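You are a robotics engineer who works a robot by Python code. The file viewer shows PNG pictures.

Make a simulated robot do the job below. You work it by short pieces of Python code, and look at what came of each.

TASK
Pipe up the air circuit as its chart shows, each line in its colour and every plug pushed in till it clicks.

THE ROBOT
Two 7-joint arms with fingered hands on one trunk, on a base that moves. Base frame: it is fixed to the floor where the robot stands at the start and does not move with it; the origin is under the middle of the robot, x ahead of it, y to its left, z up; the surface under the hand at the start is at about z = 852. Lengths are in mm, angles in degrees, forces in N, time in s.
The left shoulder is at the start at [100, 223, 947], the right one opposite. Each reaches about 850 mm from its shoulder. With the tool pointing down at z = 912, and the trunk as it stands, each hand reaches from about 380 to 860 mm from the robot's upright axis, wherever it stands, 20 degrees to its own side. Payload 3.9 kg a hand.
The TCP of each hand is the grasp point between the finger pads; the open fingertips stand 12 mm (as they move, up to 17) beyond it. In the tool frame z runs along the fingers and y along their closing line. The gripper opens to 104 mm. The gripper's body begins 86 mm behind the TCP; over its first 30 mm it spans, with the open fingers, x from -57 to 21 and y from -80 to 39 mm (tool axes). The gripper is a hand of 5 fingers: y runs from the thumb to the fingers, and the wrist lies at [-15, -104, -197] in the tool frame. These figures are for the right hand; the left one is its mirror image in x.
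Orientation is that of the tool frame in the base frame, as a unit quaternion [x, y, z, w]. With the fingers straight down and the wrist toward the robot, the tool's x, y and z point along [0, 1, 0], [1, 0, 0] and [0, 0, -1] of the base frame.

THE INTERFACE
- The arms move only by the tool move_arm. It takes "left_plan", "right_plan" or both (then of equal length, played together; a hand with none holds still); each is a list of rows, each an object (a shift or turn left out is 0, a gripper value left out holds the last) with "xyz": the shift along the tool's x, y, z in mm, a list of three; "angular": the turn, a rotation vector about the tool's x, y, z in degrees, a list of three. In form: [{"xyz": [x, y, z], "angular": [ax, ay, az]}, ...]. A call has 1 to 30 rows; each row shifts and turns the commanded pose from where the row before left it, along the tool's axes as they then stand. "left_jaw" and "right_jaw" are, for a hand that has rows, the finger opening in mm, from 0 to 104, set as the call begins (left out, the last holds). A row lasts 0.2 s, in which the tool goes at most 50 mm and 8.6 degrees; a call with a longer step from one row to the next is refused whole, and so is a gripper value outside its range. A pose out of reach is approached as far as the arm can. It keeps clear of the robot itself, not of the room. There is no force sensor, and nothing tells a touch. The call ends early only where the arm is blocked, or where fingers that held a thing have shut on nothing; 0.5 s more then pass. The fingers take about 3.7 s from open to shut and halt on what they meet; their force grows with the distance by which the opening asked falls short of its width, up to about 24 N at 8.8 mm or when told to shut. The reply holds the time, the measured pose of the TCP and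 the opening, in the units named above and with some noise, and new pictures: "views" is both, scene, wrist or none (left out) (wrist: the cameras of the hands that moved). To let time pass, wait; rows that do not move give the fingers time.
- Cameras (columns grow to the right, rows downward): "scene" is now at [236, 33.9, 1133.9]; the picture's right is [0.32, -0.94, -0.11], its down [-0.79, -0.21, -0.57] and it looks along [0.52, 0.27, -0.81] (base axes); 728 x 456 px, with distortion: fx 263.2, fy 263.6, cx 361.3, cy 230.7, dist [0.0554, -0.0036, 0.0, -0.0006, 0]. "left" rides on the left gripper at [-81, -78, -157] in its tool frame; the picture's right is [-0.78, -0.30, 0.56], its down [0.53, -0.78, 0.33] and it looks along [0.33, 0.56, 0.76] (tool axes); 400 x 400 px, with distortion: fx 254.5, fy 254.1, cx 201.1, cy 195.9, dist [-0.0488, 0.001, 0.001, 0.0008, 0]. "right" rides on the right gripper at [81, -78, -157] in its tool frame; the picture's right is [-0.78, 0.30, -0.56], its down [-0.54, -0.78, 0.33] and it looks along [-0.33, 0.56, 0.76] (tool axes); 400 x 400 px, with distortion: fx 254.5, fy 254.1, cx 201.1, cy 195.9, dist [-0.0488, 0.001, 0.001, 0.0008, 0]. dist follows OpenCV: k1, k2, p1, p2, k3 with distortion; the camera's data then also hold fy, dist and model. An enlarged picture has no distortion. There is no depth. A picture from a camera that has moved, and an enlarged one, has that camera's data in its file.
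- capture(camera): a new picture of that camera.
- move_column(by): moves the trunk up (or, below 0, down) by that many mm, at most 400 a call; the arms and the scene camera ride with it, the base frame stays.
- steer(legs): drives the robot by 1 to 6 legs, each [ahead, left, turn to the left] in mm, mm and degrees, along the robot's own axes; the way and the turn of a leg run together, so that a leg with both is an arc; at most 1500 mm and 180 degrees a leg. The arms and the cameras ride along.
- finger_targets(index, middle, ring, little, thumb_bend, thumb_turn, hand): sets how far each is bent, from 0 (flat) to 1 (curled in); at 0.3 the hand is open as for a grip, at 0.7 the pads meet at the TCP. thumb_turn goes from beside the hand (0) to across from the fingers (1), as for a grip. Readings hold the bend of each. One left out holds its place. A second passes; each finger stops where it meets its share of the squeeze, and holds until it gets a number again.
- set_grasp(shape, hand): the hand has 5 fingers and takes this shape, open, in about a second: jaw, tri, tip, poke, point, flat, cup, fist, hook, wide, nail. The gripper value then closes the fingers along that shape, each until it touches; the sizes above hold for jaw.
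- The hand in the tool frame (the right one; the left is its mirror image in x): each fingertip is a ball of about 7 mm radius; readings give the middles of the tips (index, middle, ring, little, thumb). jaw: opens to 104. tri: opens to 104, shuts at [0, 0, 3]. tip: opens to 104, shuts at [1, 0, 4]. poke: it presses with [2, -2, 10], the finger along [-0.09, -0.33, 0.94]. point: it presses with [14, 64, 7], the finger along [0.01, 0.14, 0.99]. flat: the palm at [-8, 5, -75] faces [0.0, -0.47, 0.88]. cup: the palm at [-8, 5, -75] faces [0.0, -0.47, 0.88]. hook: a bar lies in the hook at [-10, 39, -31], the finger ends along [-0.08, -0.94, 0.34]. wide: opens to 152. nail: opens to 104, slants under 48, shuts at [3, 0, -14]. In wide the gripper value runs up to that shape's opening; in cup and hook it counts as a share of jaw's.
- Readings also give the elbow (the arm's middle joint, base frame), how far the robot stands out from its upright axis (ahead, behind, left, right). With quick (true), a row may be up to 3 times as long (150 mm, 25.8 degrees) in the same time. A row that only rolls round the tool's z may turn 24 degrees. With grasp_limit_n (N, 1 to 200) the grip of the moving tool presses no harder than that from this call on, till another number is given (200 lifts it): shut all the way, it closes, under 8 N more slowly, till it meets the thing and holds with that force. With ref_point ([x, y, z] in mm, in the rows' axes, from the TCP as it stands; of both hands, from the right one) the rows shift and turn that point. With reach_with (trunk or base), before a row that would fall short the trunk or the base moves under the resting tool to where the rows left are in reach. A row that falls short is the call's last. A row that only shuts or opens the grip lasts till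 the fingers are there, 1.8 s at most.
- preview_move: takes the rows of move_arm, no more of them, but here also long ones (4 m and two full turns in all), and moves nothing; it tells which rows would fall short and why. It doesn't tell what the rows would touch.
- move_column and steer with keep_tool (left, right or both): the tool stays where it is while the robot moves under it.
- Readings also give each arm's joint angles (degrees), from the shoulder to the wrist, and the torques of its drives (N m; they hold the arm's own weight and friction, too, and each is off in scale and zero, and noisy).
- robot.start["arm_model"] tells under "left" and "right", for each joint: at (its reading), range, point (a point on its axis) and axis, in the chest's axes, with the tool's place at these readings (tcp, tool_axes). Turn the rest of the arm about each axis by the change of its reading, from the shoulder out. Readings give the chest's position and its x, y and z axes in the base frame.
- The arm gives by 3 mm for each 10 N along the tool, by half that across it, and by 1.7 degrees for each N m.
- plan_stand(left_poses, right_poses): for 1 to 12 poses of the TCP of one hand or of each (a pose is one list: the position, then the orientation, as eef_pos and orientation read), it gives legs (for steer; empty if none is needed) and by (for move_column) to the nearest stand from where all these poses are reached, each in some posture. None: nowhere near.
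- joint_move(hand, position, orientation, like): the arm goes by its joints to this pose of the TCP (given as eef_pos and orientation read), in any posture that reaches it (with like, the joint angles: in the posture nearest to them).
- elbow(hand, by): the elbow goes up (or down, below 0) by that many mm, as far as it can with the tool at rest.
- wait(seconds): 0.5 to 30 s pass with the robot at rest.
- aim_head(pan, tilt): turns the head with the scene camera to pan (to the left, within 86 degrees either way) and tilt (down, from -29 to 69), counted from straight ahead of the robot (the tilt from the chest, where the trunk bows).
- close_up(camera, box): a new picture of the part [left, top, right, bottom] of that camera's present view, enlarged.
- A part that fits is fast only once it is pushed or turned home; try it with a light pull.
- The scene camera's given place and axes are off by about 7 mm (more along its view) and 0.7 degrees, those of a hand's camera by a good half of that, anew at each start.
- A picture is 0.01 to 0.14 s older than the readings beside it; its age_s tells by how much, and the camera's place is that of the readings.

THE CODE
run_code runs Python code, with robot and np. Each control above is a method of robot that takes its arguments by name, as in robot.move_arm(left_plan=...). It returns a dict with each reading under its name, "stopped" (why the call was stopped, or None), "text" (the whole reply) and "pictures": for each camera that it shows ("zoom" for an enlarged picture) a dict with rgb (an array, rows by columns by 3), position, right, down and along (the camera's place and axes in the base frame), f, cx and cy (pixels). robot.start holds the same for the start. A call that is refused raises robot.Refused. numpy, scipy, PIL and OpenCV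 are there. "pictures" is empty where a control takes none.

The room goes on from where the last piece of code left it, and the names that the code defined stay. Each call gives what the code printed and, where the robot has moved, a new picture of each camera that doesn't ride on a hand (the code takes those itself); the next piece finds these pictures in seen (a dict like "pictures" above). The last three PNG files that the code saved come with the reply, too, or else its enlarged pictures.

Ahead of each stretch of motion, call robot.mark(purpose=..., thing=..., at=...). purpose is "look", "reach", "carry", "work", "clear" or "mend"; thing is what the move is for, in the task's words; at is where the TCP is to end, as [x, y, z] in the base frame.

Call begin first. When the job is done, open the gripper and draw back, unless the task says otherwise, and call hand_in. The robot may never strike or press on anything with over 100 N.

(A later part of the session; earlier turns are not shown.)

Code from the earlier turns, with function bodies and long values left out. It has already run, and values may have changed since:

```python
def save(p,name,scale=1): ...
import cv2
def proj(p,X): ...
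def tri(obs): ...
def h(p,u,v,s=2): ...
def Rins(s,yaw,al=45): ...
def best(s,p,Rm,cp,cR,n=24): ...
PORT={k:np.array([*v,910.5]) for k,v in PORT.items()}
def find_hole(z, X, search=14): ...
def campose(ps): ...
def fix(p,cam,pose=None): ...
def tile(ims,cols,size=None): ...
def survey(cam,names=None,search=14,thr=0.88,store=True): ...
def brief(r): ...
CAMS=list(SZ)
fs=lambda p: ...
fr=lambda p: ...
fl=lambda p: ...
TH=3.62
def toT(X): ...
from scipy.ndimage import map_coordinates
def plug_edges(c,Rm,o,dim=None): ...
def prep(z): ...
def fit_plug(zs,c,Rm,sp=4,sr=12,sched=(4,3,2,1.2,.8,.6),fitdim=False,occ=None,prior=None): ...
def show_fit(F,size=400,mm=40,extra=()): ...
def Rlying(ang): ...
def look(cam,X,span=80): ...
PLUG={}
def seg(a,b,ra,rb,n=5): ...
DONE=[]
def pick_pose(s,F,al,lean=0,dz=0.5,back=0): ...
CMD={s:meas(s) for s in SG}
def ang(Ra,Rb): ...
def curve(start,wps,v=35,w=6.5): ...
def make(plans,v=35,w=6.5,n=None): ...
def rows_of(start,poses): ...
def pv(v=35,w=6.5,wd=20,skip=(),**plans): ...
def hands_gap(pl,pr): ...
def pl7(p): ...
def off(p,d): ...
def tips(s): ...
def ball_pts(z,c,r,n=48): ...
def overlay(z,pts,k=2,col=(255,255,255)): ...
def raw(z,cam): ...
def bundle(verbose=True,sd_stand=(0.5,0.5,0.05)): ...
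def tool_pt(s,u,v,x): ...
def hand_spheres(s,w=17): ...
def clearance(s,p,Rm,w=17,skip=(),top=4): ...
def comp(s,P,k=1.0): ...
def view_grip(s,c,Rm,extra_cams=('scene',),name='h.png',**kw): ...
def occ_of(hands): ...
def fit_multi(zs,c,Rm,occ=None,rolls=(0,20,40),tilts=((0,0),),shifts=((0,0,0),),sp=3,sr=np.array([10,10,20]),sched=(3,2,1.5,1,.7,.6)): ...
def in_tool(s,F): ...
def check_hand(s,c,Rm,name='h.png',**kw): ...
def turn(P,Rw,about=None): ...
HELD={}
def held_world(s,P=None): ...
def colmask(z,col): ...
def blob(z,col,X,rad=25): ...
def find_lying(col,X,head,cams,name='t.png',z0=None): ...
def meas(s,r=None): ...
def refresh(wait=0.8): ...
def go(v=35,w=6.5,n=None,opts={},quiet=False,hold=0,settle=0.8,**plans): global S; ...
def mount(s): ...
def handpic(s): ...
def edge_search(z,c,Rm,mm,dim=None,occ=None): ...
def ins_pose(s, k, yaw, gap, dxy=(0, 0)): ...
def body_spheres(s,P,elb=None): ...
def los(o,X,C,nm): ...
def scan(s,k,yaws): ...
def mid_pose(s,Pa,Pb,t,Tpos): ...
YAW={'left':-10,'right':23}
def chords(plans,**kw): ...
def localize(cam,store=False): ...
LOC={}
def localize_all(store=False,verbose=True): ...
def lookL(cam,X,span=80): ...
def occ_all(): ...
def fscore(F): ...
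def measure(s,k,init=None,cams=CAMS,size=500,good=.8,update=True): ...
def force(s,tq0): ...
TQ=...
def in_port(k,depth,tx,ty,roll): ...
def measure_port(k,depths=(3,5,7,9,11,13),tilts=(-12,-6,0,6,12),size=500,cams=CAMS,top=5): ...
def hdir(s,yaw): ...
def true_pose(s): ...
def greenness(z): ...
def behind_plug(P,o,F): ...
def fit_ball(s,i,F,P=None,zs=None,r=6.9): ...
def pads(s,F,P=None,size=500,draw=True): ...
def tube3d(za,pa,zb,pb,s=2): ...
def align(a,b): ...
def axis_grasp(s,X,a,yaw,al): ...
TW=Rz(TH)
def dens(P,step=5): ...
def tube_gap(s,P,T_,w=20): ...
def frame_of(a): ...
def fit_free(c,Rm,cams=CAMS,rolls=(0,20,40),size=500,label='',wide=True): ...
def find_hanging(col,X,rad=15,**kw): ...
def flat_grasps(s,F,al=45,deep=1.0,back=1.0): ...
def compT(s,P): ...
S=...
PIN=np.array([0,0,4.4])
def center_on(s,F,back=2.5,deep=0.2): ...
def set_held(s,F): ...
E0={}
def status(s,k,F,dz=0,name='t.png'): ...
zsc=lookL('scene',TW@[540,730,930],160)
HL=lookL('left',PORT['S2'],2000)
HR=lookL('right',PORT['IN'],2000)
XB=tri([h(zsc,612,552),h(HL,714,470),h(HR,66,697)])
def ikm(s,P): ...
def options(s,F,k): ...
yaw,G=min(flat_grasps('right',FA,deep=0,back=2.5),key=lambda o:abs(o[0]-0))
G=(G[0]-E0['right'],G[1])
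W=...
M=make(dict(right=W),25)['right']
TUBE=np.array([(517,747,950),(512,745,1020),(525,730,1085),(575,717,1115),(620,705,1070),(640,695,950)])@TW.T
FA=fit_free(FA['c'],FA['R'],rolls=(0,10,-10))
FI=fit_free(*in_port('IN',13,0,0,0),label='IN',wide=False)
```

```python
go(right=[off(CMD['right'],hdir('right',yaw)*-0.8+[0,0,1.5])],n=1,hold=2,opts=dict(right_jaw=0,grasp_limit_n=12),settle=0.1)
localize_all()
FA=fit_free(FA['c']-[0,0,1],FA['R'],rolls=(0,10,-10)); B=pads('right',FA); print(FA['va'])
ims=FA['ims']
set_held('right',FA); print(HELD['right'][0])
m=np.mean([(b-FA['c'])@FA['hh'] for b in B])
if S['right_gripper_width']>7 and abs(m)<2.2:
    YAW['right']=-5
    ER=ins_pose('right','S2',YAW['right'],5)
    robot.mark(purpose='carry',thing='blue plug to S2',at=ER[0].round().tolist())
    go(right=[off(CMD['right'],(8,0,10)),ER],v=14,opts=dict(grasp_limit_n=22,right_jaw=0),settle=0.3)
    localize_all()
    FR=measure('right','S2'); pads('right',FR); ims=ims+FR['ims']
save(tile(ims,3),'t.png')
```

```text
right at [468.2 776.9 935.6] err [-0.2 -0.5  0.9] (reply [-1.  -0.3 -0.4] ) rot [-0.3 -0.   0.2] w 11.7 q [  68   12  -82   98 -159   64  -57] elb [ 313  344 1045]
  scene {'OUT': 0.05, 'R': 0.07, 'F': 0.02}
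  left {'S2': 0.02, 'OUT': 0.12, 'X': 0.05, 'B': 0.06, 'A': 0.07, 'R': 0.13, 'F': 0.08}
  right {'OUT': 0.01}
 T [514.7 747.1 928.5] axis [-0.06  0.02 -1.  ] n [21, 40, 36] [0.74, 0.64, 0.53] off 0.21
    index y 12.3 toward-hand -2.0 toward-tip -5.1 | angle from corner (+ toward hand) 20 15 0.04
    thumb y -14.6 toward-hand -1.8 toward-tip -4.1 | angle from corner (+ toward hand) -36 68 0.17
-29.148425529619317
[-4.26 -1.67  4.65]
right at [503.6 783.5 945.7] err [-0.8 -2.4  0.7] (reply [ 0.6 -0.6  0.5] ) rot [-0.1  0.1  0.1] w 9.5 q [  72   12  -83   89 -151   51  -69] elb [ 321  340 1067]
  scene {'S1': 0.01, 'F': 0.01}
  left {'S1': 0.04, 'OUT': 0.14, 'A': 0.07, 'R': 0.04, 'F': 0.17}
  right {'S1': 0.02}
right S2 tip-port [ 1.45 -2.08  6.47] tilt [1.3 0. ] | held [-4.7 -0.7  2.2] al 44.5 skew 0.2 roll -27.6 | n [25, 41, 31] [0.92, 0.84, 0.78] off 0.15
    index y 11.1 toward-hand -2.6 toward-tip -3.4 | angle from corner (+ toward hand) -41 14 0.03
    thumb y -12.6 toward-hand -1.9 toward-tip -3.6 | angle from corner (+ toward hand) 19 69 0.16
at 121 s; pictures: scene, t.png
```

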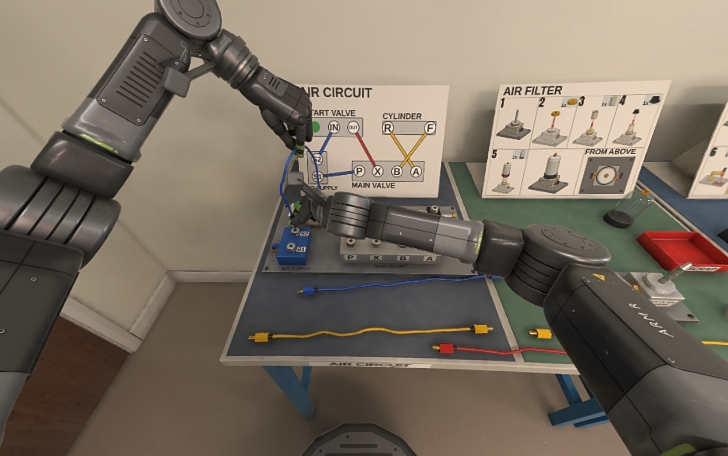

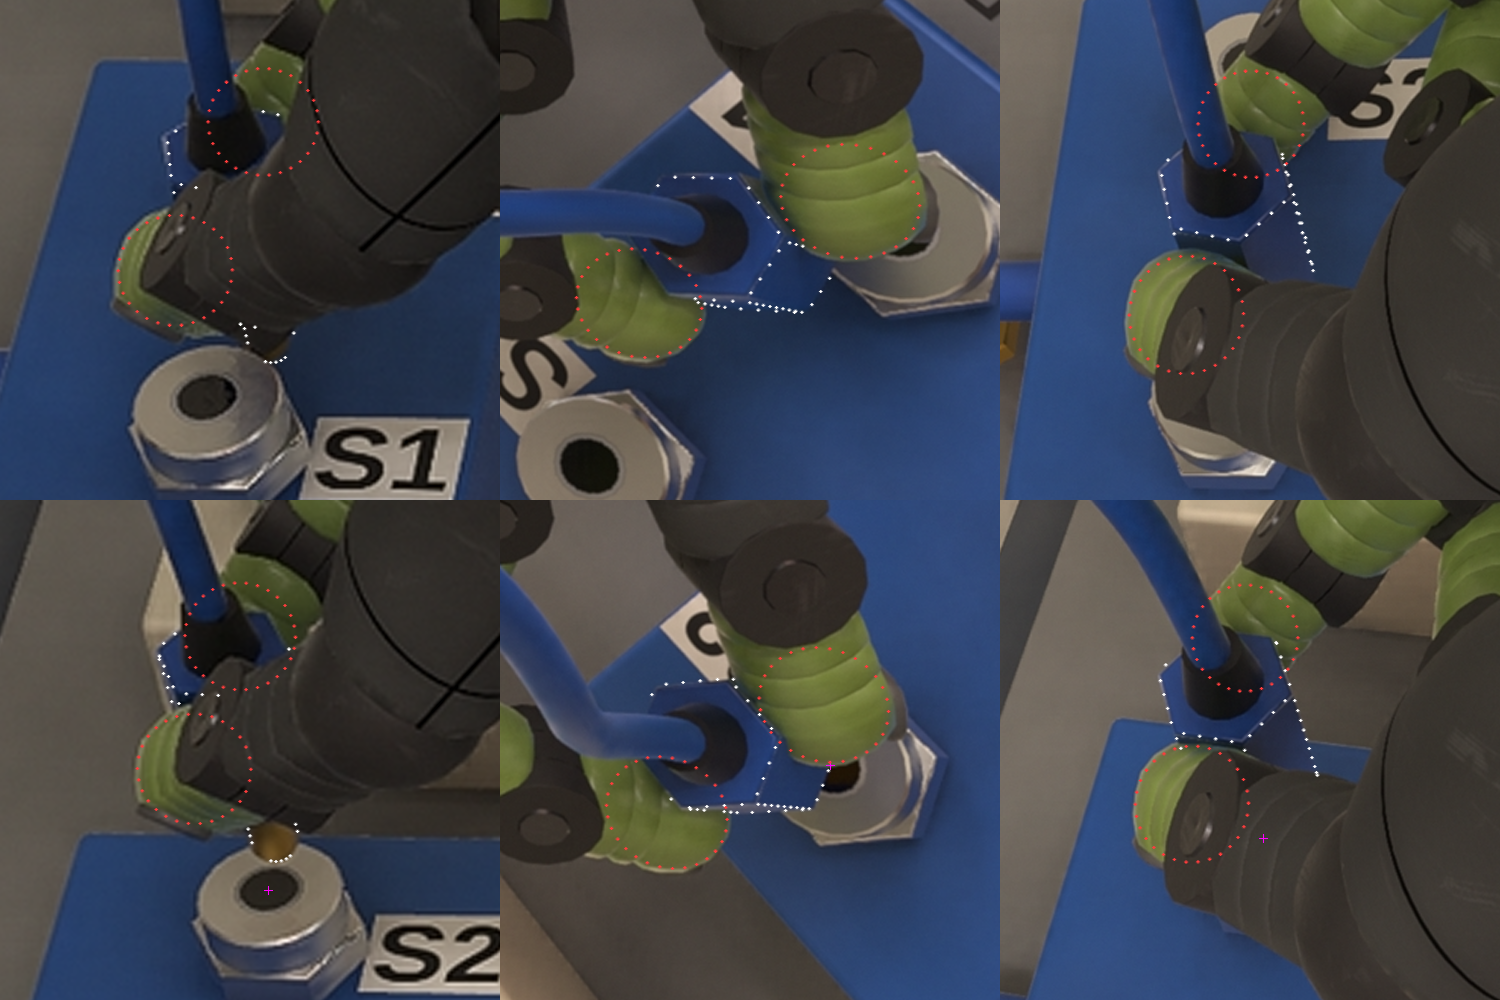

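```python
def start_in(s,k,F):
    TQ[s]=np.array(S[s+'_joint torques']); E0[s]=true_pose(s)[0]-CMD[s][0]
    robot.mark(purpose='work',thing='plug into '+k,at=ins_pose(s,k,YAW[s],-13)[0].round().tolist())
    go(**{s:[ins_pose(s,k,YAW[s],g) for g in (2,-8)]},n=7,settle=0.2)
    c,Rm=held_world(s,CMD[s]); return status(s,k,dict(c=c,R=Rm),3)
FR=start_in('right','S2',FR)
```

```text
right at [504.8 786.6 937.1] err [ 1.3 -1.3  6.7] (reply [-0.2 -0.8  5.5] ) rot [ 0.3 -0.2  0.2] w 9.5 q [  72   12  -83   88 -151   49  -69] elb [ 315  344 1060]
right S2 tip-port [-1.51  1.76 -1.44] tilt [-4.  -0.7] | held [ 1.4 -0.5 -0.9] al 43.8 skew -3.8 roll -28.9 | n [33, 28, 29] [0.84, 0.8, 0.8] off 0.16
    index y 11.3 toward-hand -1.5 toward-tip -3.2 | angle from corner (+ toward hand) -37 12 0.02
    thumb y -12.7 toward-hand -2.5 toward-tip -3.6 | angle from corner (+ toward hand) 18 74 0.19
    force [-0.2  0.9 -9.5] give [0.8 0.9 5.6] w 9.5
at 123 s; pictures: scene, t.png
```

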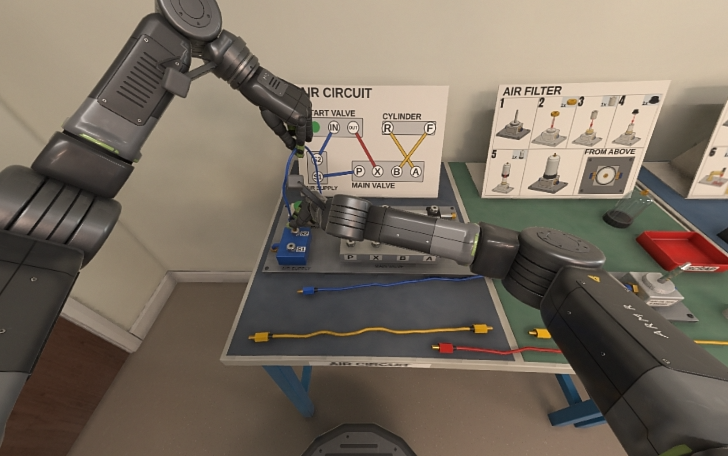

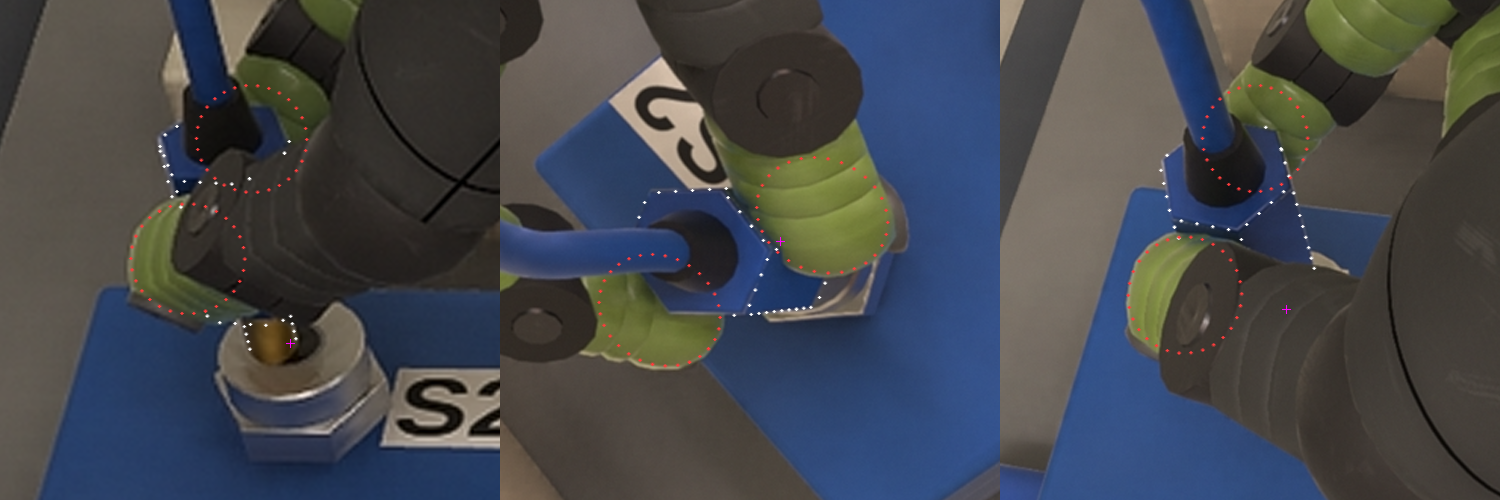

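```python
robot.mark(purpose='mend',thing='blue plug into S2',at=CMD['right'][0].round().tolist())
go(right=[off(CMD['right'],(0,0,8)),off(CMD['right'],(0.3,-1.3,10.5))],n=4,settle=0.5)
localize_all()
FR=measure('right','S2'); pads('right',FR); save(tile(FR['ims'],3),'t.png')
```

```text
right at [504.1 785.  941.4] err [ 0.2 -1.7  0.5] (reply [-0.3 -1.2 -1. ] ) rot [-0.1  0.2  0.1] w 9.6 q [  72   12  -83   88 -150   50  -69] elb [ 320  344 1065]
  scene {'S1': 0.01, 'P': 0.02, 'F': 0.01}
  left {'S1': 0.05, 'OUT': 0.17, 'A': 0.08, 'R': 0.07, 'F': 0.13}
  right {'S1': 0.01}
right S2 tip-port [-0.48  0.13  1.49] tilt [-2.7  0.1] | held [-4.4 -0.4  3.9] al 44.5 skew -2.6 roll -28.0 | n [35, 42, 29] [0.86, 0.86, 0.71] off 0.24
    index y 11.1 toward-hand -2.0 toward-tip -4.1 | angle from corner (+ toward hand) -38 13 0.03
    thumb y -12.9 toward-hand -1.8 toward-tip -4.1 | angle from corner (+ toward hand) 20 74 0.19
at 125 s; pictures: scene, t.png
```

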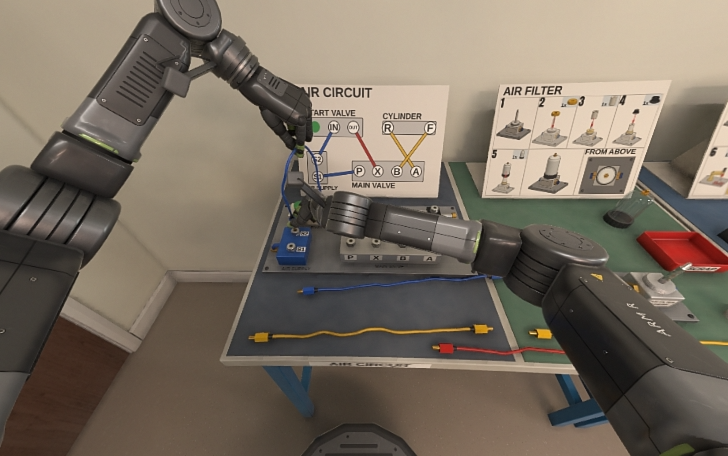

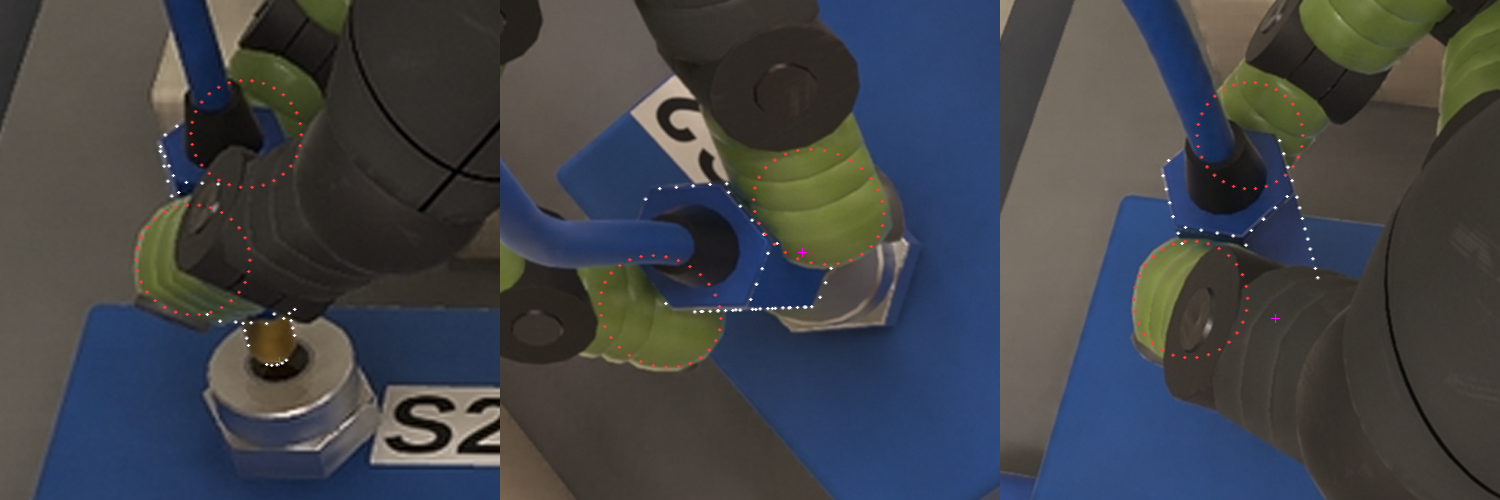

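```python
def start_in(s,k,F):
    TQ[s]=np.array(S[s+'_joint torques']); E0[s]=true_pose(s)[0]-CMD[s][0]; p,Rm=CMD[s]; d=F['d']
    robot.mark(purpose='work',thing='plug into '+k,at=(p-d-[0,0,13]).round().tolist())
    go(**{s:[(p-np.r_[.7*d[:2],max(d[2]-1,0.3)],Rm),(p-np.r_[.7*d[:2],d[2]+6],Rm)]},n=6,settle=0.2)
    c,R_=held_world(s,CMD[s]); return status(s,k,dict(c=c,R=R_),2)
def press_home(s,k,F):
    p,Rm=CMD[s]; e=np.r_[np.clip(PORT[k][:2]-F['c'][:2],-1.5,1.5)*.8,0]
    go(**{s:[(p+e-[0,0,6],Rm),(p+e-[0,0,18.5],Rm)]},n=7,settle=0.1)
    F1=status(s,k,F,-13-F['d'][2],name=None)
    if F1['d'][2]>-11.5: save(tile(F1['ims'],3),'t.png'); return F1
    go(**{s:[off(CMD[s],(0,0,14.5))]},n=4,settle=0.1)
    F2=status(s,k,F1,0,name=None); save(tile(F1['ims']+F2['ims'],3),'t.png'); return F2
FR=start_in('right','S2',FR)
if FR['d'][2]<-3 and np.abs(FR['d'][:2]).max()<1.2: FR=press_home('right','S2',FR)
```

```text
right at [504.6 785.3 936.1] err [ 0.3 -1.2  2.6] (reply [ 0.8 -0.6  0.3] ) rot [-0.2  0.2  0. ] w 9.6 q [  72   12  -83   88 -150   50  -69] elb [ 318  342 1062]
right S2 tip-port [ 0.36 -0.35 -3.95] tilt [-1.2 -0.9] | held [-3.  -0.6  2.5] al 43.6 skew -1.0 roll -27.8 | n [29, 38, 42] [0.75, 0.9, 0.74] off 0.17
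    index y 11.0 toward-hand -2.2 toward-tip -3.7 | angle from corner (+ toward hand) -39 14 0.04
    thumb y -12.8 toward-hand -1.8 toward-tip -3.9 | angle from corner (+ toward hand) 20 73 0.18
    force [ 0.6  1.2 -3.1] give [-0.3  0.1  2. ] w 9.6
right at [503.9 785.7 924.5] err [ 0.3 -0.8  9.5] (reply [ 1.3 -1.5  9.3] ) rot [ 0.4 -0.2  0.3] w 9.8 q [  70   12  -83   87 -153   48  -68] elb [ 316  342 1058]
right S2 tip-port [ -0.58   0.05 -13.73] tilt [-1.3 -0.4] | held [ 3.4 -0.8 -3.5] al 44.1 skew -1.2 roll -27.7 | n [21, 40, 41] [0.78, 0.89, 0.86] off 0.03
    index y 11.6 toward-hand -1.7 toward-tip -2.4 | angle from corner (+ toward hand) -36 13 0.03
    thumb y -12.2 toward-hand -2.0 toward-tip -2.6 | angle from corner (+ toward hand) 19 68 0.18
    force [  1.    2.9 -13.9] give [0.2 0.1 8.4] w 9.8
right at [503.5 784.  928.1] err [-0.1 -2.5 -1.4] (reply [-0.4 -0.3 -3.1] ) rot [-0.3  0.2  0. ] w 9.3 q [  71   12  -83   88 -152   50  -69] elb [ 317  342 1057]
right S2 tip-port [  0.83  -0.23 -13.84] tilt [2.2 0.7] | held [-7.6 -0.9  6.2] al 45.3 skew 2.4 roll -23.0 | n [21, 35, 26] [0.68, 0.84, 0.79] off 0.23
    index y 10.5 toward-hand -3.2 toward-tip -6.3 | angle from corner (+ toward hand) -40 15 0.05
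    thumb y -12.8 toward-hand -0.8 toward-tip -4.4 | angle from corner (+ toward hand) 19 65 0.17
    force [-1.2 -2.2  5.7] give [-1.1 -0.1 -1.7] w 9.3
at 130 s; pictures: scene, t.png
```

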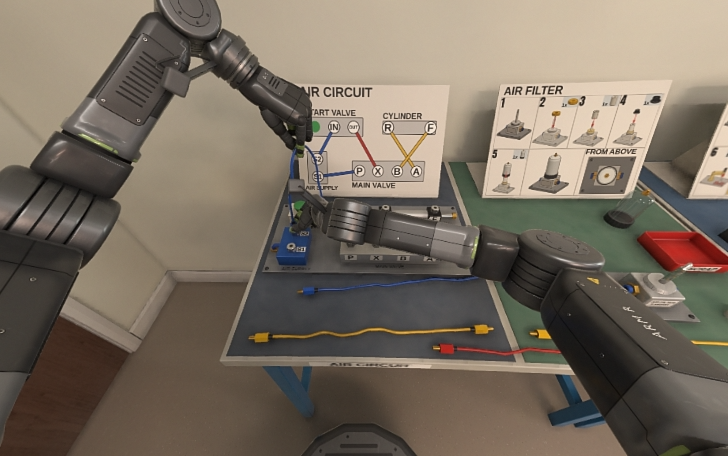

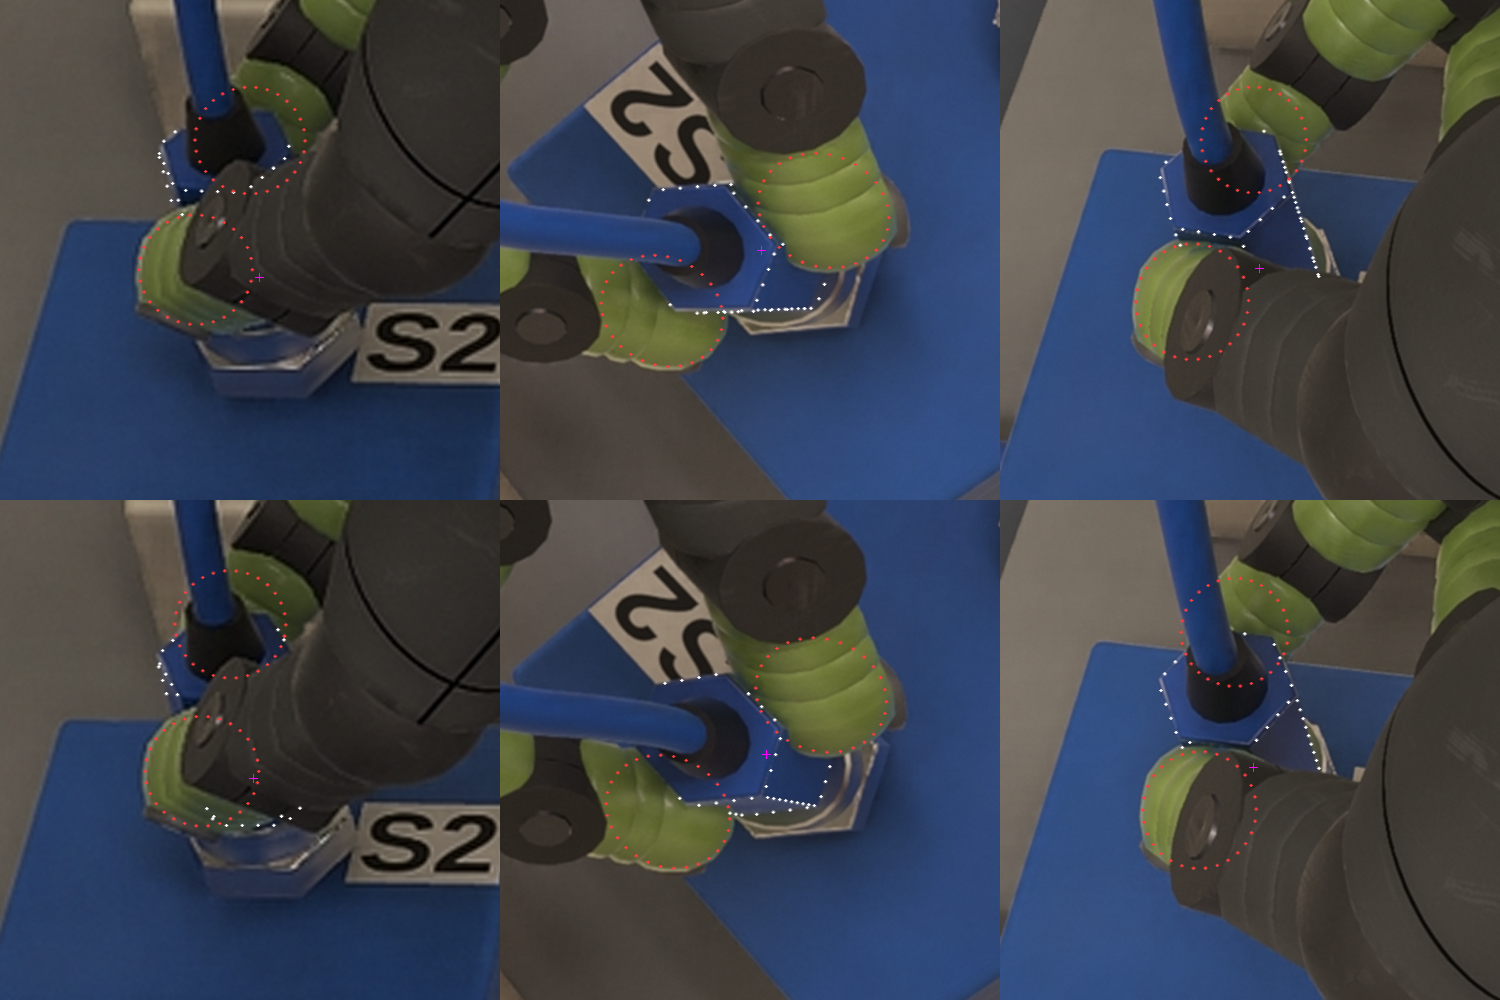

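```python
DONE.append('S2'); ZP=858.9
F=find_lying('b',PLUG['b1R']['c'],-79,['scene'],name=None) if False else PLUG['b1R']
F['c'][2]=ZP
GR=pick_pose('right',F,40,0,0)
WR=[off(CMD['right'],hdir('right',-5)*40+[0,0,10]),mid_pose('right',CMD['right'],GR,.05,(510,560,985)),mid_pose('right',CMD['right'],GR,.6,(470,360,975)),off(GR,(0,0,30))]
RW=Rins('left',TH,62)
WL=[off(CMD['left'],(0,0,45)),mid_pose('left',CMD['left'],(0,RW),.5,(490,740,1165)),(TW@[425,700,1130],RW)]
pv(left=WL,right=WR,wd=30,skip=['S2'])
```

```text
21 rows: every row is in reach
left fingertips at the last pose, as now bent (base frame): [[383.0, 721.0, 1128.0], [376.0, 760.0, 1178.0], [373.0, 777.0, 1176.0], [371.0, 790.0, 1175.0], [377.0, 726.0, 1126.0]]
right fingertips at the last pose, as now bent (base frame): [[456.0, 313.0, 890.0], [438.0, 344.0, 944.0], [437.0, 335.0, 960.0], [436.0, 329.0, 972.0], [432.0, 308.0, 893.0]]
  left [('index/IN', (169.3, 0)), ('thumb/IN', (170.4, 0)), ('thumb/button', (195.9, 0)), ('mid/IN', (198.6, 0)), ('index/S1', (220.5, 20))]
  right [('thumb/S1', (21.7, 0)), ('index/supply', (26.9, 0)), ('thumb/supply', (27.0, 0)), ('index/table', (31.1, 20)), ('thumb/table', (31.2, 20))]
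  hands apart (73, 'index', 'cam')
at 130 s; pictures: scene
```

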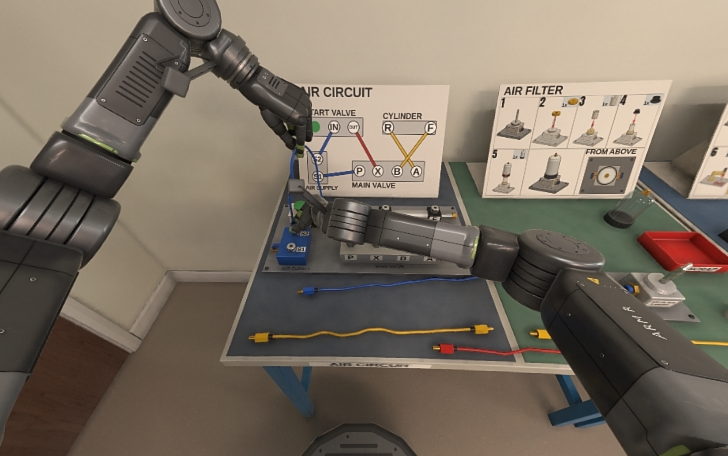

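```python
robot.mark(purpose='clear',thing='blue line S2-IN',at=WR[0][0].round().tolist())
go(right=[off(CMD['right'],(0,0,-3))],left=[CMD['left']],n=1,hold=3,opts=dict(right_jaw=30,left_jaw=40),settle=0,quiet=True)
robot.mark(purpose='reach',thing='right plug of the second blue line',at=GR[0].round().tolist())
go(left=WL,right=WR,settle=0.2)
localize_all(store=True)
F=find_lying('b',F['c'],-79,['right'],name='t.png')
z=lookL('scene',TW@[590,720,960],220); save(z,'z1.png',2)
```

```text
left at [ 381.3  722.9 1130.4] err [ 1.3 -2.5  0.4] (reply [ 0.9 -0.8  0.4] ) rot [-0.  -0.1 -0.3] w 41.4 q [ 81  49 -49 127  74 -86  80] elb [ 180 1065 1143]
right at [445.5 311.7 895. ] err [ 0.5 -2.7  2.8] (reply [ 1.5 -2.9  1.3] ) rot [-0.1  0.1  0.3] w 32.7 q [  88   54 -110  124 -155   92 -121] elb [ 238  127 1148]
  scene {'S1': 0.01, 'OUT': 0.05, 'P': 0.05, 'X': 0.05, 'B': 0.02, 'A': 0.04, 'R': 0.07, 'F': 0.01}
  left {'OUT': 0.06, 'P': 0.05, 'X': 0.06, 'B': 0.05, 'A': 0.03, 'R': 0.13, 'F': 0.06}
  right {'F': 0.02}
plug [446.32 306.79 858.81] T [464.8  278.   858.81] head -79.8 [0.88] [-0.1  -0.06]
at 136 s; pictures: scene, t.png, z1.png
```

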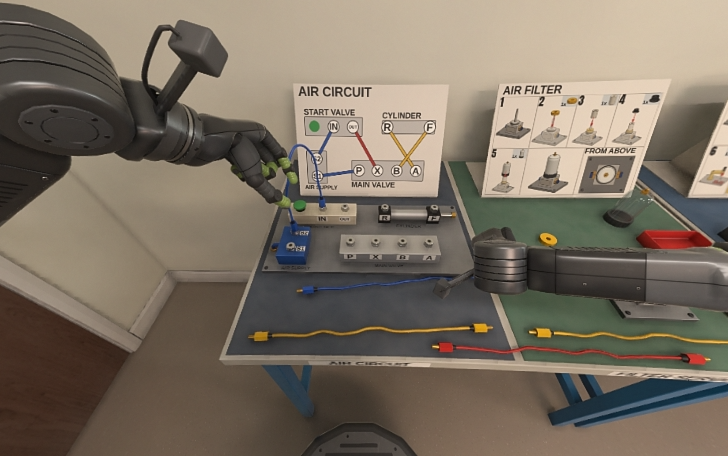

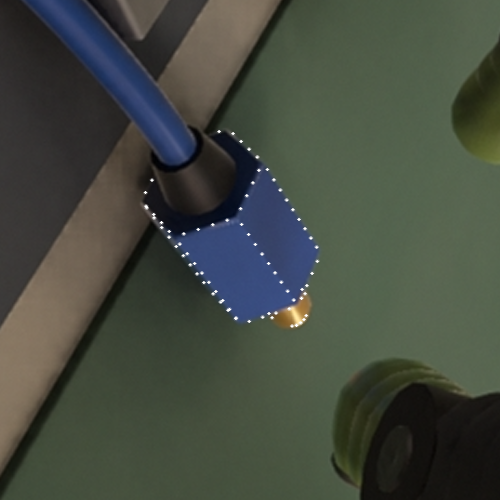

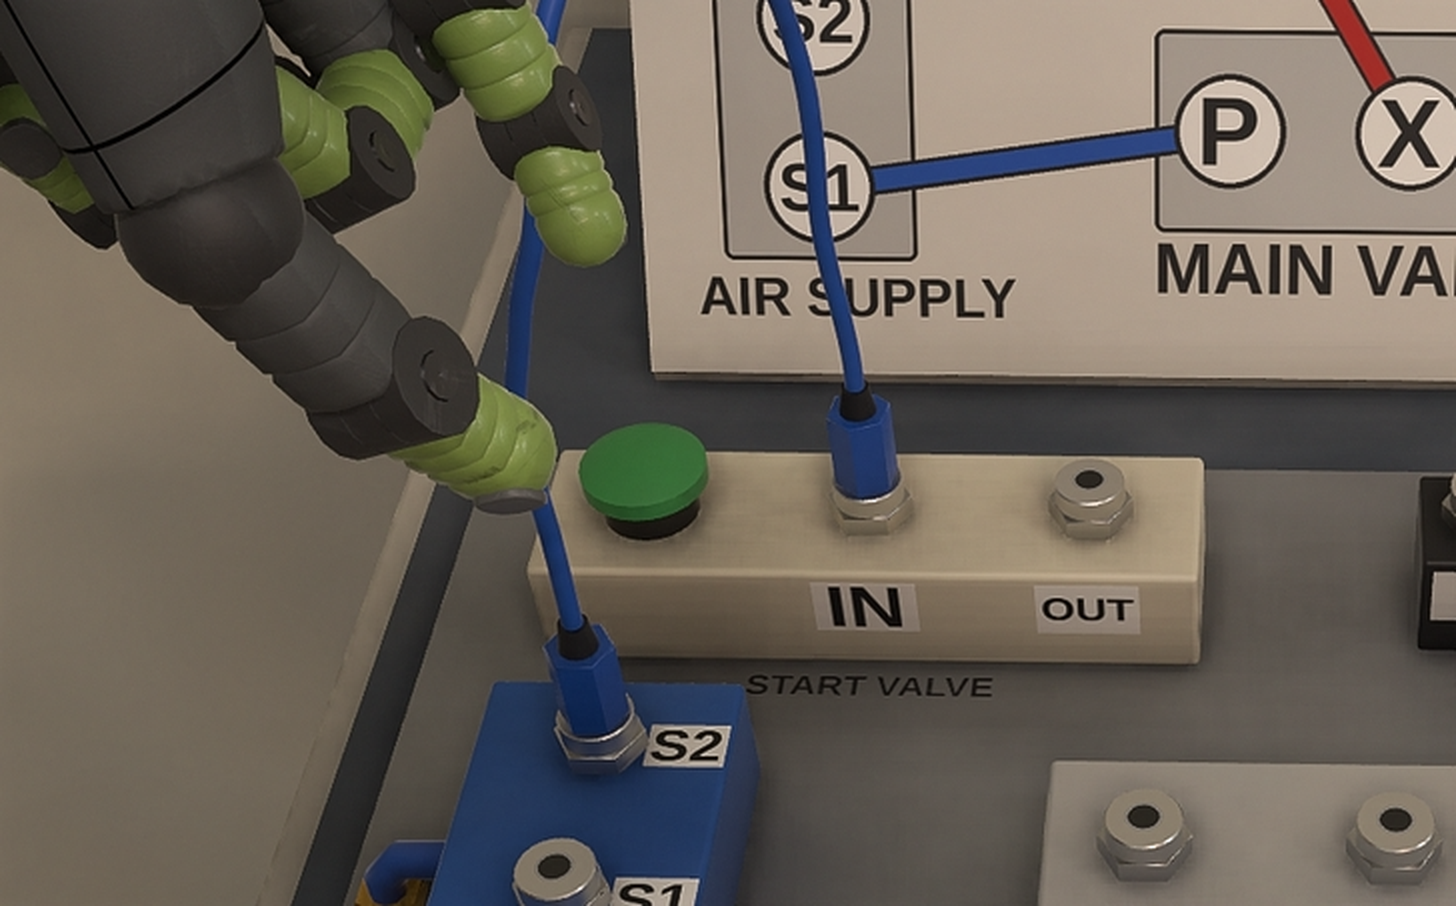

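```python
def table_pick(s,F,al=40,e=None):
    G=pick_pose(s,F,al,0,-2.3); e=np.array([0,-1.5,2.]) if e is None else e; G=(G[0]-e,G[1])
    go(**{s:[off(G,(0,0,12)),G]},v=11,opts={s+'_jaw':27},settle=0.1)
    i0=handpic(s)
    go(**{s:[CMD[s]]},n=1,opts={s+'_jaw':0,'grasp_limit_n':5},settle=0.1)
    i1=handpic(s)
    robot.mark(purpose='carry',thing='line by its plug',at=(CMD[s][0]+[0,0,22]).round().tolist())
    ok=go(**{s:[off(CMD[s],(0,0,22))]},v=8,settle=0.1)
    HELD[s]=(np.array([0,0,4.]),G[1].T@F['R'])
    save(np.hstack([i0,i1,handpic(s)]),'t.png',1.3); return ok
F['c']=F['c']+TW@[0,1.3,0]
table_pick('right',F)
```

```text
right at [446.3 310.  864. ] err [ 0.6 -2.4  6.1] (reply [ 1.3 -3.3  4.6] ) rot [-0.3 -0.2  0.2] w 24.5 q [  84   53 -111  121 -159   90 -118] elb [ 241  138 1138]
right at [447.7 311.2 864.6] err [ 2.  -1.2  6.7] (reply [ 1.7 -0.3  6.7] ) rot [-0.2 -0.7  0.4] w 6.6 q [  84   53 -111  121 -159   90 -118] elb [ 241  138 1138]
right at [447.6 309.9 882.3] err [ 1.8 -2.5  2.4] (reply [-0.1 -1.6  2.4] ) rot [-0.1  0.1  0.4] w 7.5 q [  87   54 -110  123 -156   91 -120] elb [ 240  133 1147]
at 141 s; pictures: scene, t.png
```

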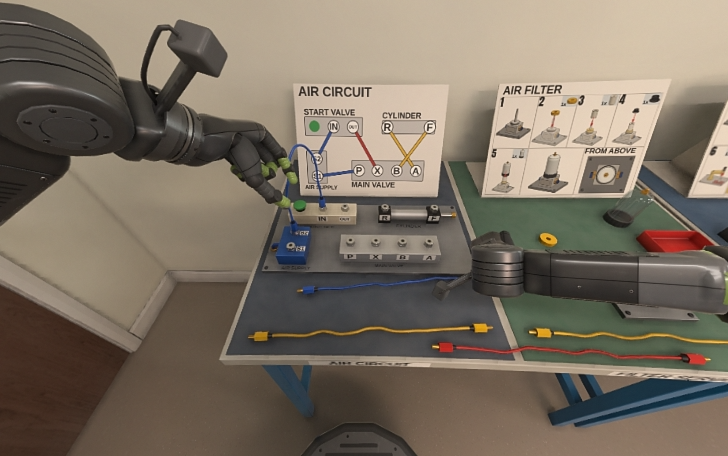

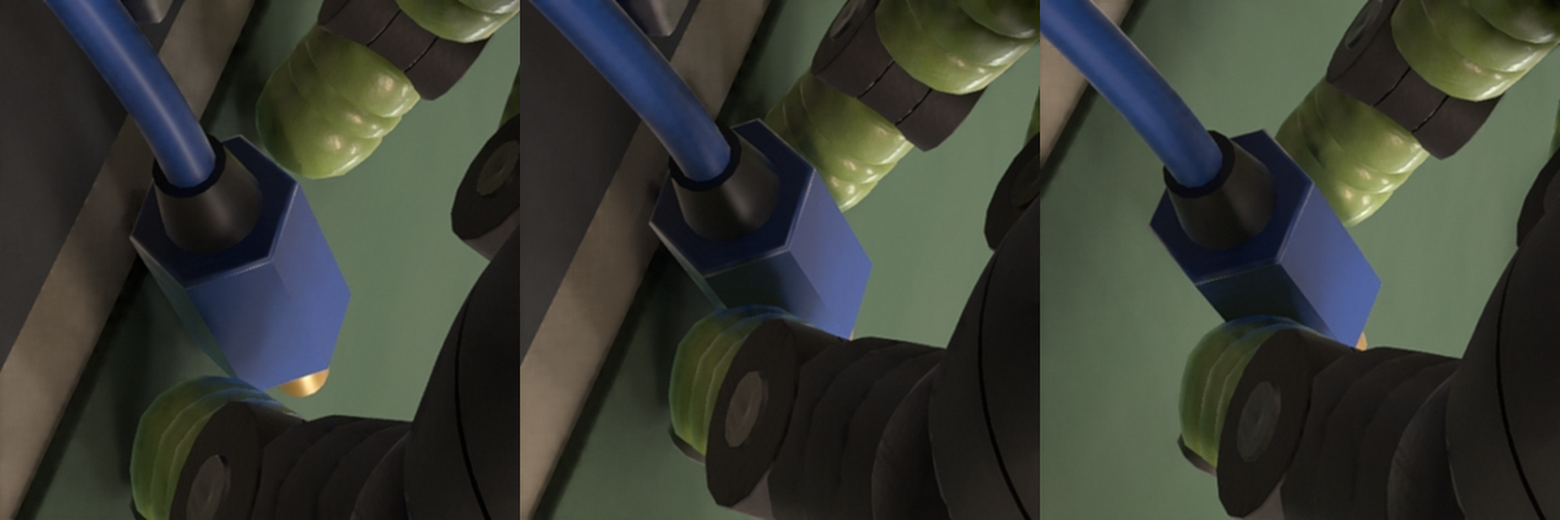

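```python
ER=(TW@[455,430,965],Rins('right',TH+5,40))
WR=[mid_pose('right',CMD['right'],ER,.25,(462,300,935)),mid_pose('right',CMD['right'],ER,.65,(458,360,960)),ER]
pv(right=WR,v=25,w=5.5)
robot.mark(purpose='carry',thing='second blue line',at=ER[0].round().tolist())
go(right=WR,v=25,w=5.5,opts=dict(grasp_limit_n=8,right_jaw=0),settle=0.2)
localize_all()
def three(X,span=330):
    global zsc,HL,HR
    zsc=lookL('scene',X,span); HL=lookL('left',CMD['left'][0],2000); HR=lookL('right',CMD['right'][0],2000)
    save(zsc,'z1.png',2); save(np.hstack([HL['rgb'],HR['rgb']]),'h.png',2)
three(TW@[440,570,950])
```

```text
18 rows: every row is in reach
right fingertips at the last pose, as now bent (base frame): [[440.0, 462.0, 963.0], [432.0, 409.0, 994.0], [431.0, 393.0, 987.0], [432.0, 382.0, 982.0], [413.0, 456.0, 964.0]]
  right [('index/table', (25.5, 0)), ('thumb/table', (25.5, 0)), ('index/board', (31.7, 0)), ('thumb/board', (38.5, 0)), ('index/A', (58.8, 15))]
  hands apart (257, 'thumb', 'cam')
right at [427.4 453.7 967.6] err [ 0.4 -4.2  2.6] (reply [ 0.5 -1.6  1.9] ) rot [ 0.1 -0.2 -0.2] w 7.0 q [  81   74  -95  118  -90   19 -128] elb [ 143   68 1149]
  scene {'S1': 0.02, 'OUT': 0.05, 'P': 0.04, 'X': 0.05, 'B': 0.03, 'A': 0.04, 'R': 0.05, 'F': 0.03}
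  left {'OUT': 0.1, 'P': 0.06, 'X': 0.08, 'B': 0.05, 'A': 0.05, 'R': 0.12, 'F': 0.03}
  right {'S1': 0.03, 'OUT': 0.06, 'B': 0.12, 'R': 0.02, 'F': 0.04}
at 145 s; pictures: scene, z1.png, h.png
```

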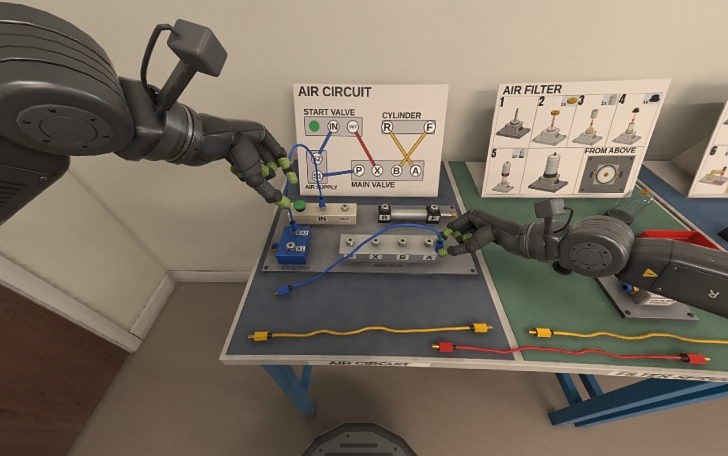

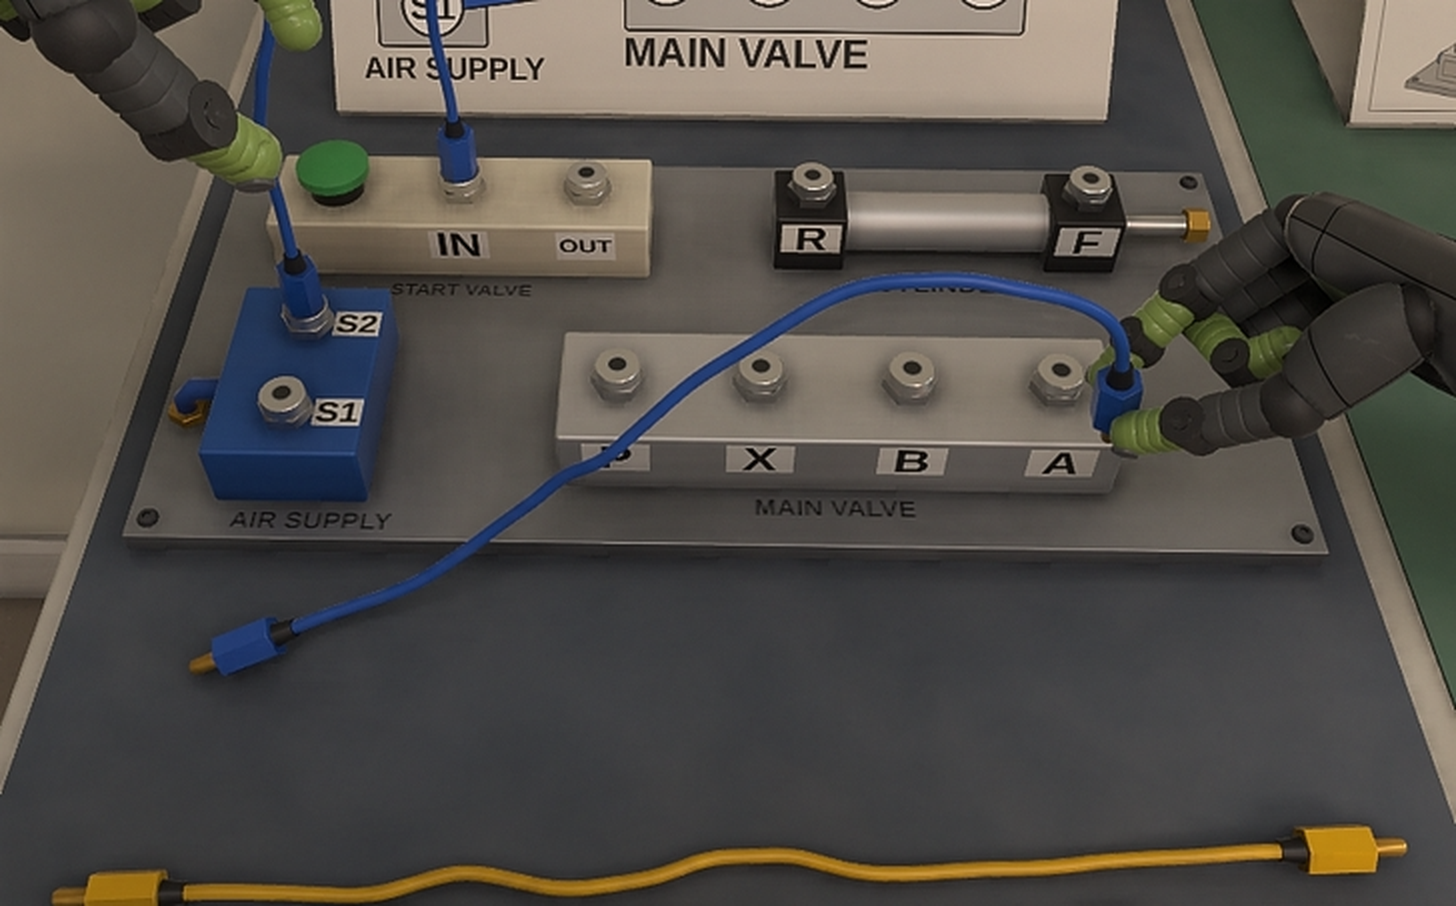

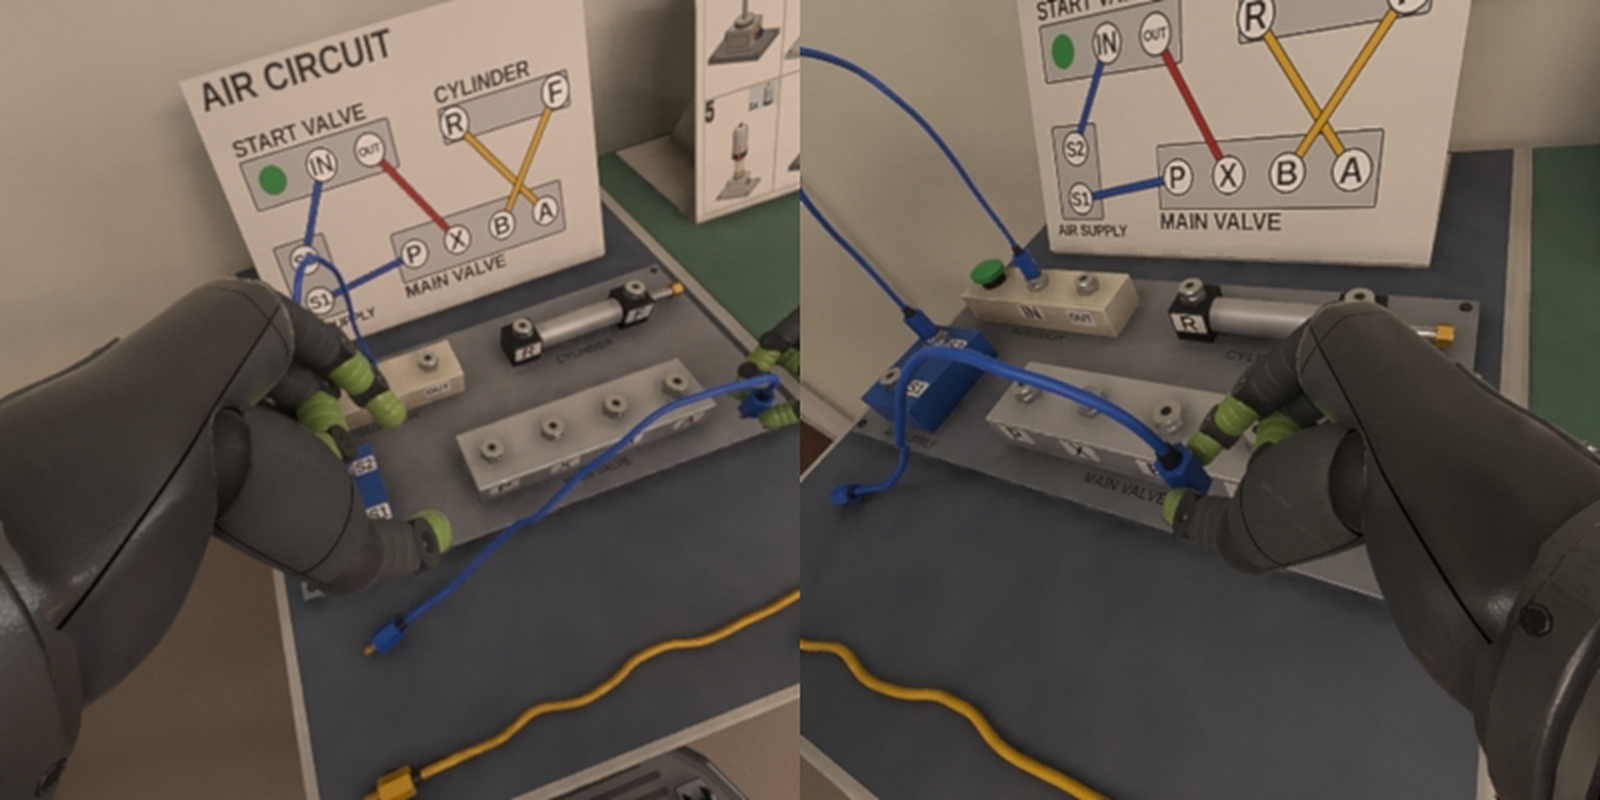

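```python
def trace(col,X0,d0,zs,L=385,step=8,beam=60):
    Ds=[]
    for z in zs:
        m=cv2.resize(colmask(dict(rgb=cv2.resize(z['rgb'],None,fx=2,fy=2,interpolation=cv2.INTER_CUBIC)),col),None,fx=1,fy=1)
        Ds.append((cv2.distanceTransform(1-m,cv2.DIST_L2,5)-cv2.distanceTransform(m,cv2.DIST_L2,5))/2)
    def cost(P):
        c=0
        for z,D in zip(zs,Ds):
            uv=(proj(z,P)+.5)*2-.5; dep=(P-z['position'])@z['along']
            v=map_coordinates(D,[uv[:,1],uv[:,0]],order=1,cval=99)*np.abs(dep)/z['f']; c=c+np.clip(v+2.2,0,5)
        return c
    g=np.array([(a,b) for a in np.linspace(-.4,.4,9) for b in np.linspace(-.4,.4,9)]); paths=np.array([[X0]]); dirs=np.array([d0/np.linalg.norm(d0)]); cs=np.zeros(1)
    for i in range(int(L/step)):
        e1=np.cross(dirs,[1.,0.01,0.02]); e1/=np.linalg.norm(e1,axis=1)[:,None]; e2=np.cross(dirs,e1)
        nd=dirs[:,None]+g[None,:,:1]*e1[:,None]+g[None,:,1:]*e2[:,None]; nd/=np.linalg.norm(nd,axis=2)[...,None]
        P=(paths[:,-1][:,None]+step*nd).reshape(-1,3); c=(cs[:,None]+12*(g**2).sum(1)[None]).ravel()+cost(P)
        o=np.argsort(c); _,first=np.unique(np.round(np.c_[P[o]/1.2,nd.reshape(-1,3)[o]*6]),axis=0,return_index=True); j=o[np.sort(first)[:beam]]
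        paths=np.concatenate([paths[j//len(g)],P[j][:,None]],1); dirs=nd.reshape(-1,3)[j]; cs=c[j]
    return paths[0],cs[0]/len(paths[0])
def show_trace(T_,zs,name='t.png'):
    ims=[overlay(z,T_,1.5,(255,255,255)) for z in zs]; Hh=max(i.shape[0] for i in ims)
    save(np.hstack([np.pad(i,((0,Hh-i.shape[0]),(0,0),(0,0))) for i in ims]),name,.75)
c,Rm=held_world('right',true_pose('right'))
FR=fit_multi([z for z in (lookL(cam,c) for cam in CAMS) if z is not None],c,Rm,occ_all(),rolls=(0,-15),tilts=((0,0),(12,0),(-12,0)),shifts=((0,0,0),(0,0,-3))); set_held('right',FR); in_tool('right',FR); print(toT(FR['a']))
TUBE,c_=trace('b',FR['c']-20*FR['a'],-FR['a'],[zsc,HL,HR],beam=300); print(c_); print((TUBE@TW)[::4].round())
show_trace(TUBE,[zsc,HL,HR])
```

```text
right in tool c [ 3.92 -0.19  5.13] alpha 33.1 skew 3.7 roll(30=flats) 52.4 score [0.97, 0.87, 0.9] off [-0.01 -0.03  0.18 -0.08 -0.22 -0.  ]
[ 0.08 -0.11 -0.99]
0.528915926960047
[[ 453.  434.  987.]
 [ 450.  448. 1016.]
 [ 446.  475. 1032.]
 [ 449.  506. 1033.]
 [ 451.  537. 1023.]
 [ 445.  563. 1007.]
 [ 444.  586.  984.]
 [ 438.  607.  962.]
 [ 438.  630.  939.]
 [ 435.  652.  917.]
 [ 429.  676.  897.]
 [ 423.  703.  880.]
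 [ 417.  733.  870.]]
at 145 s; pictures: t.png
```

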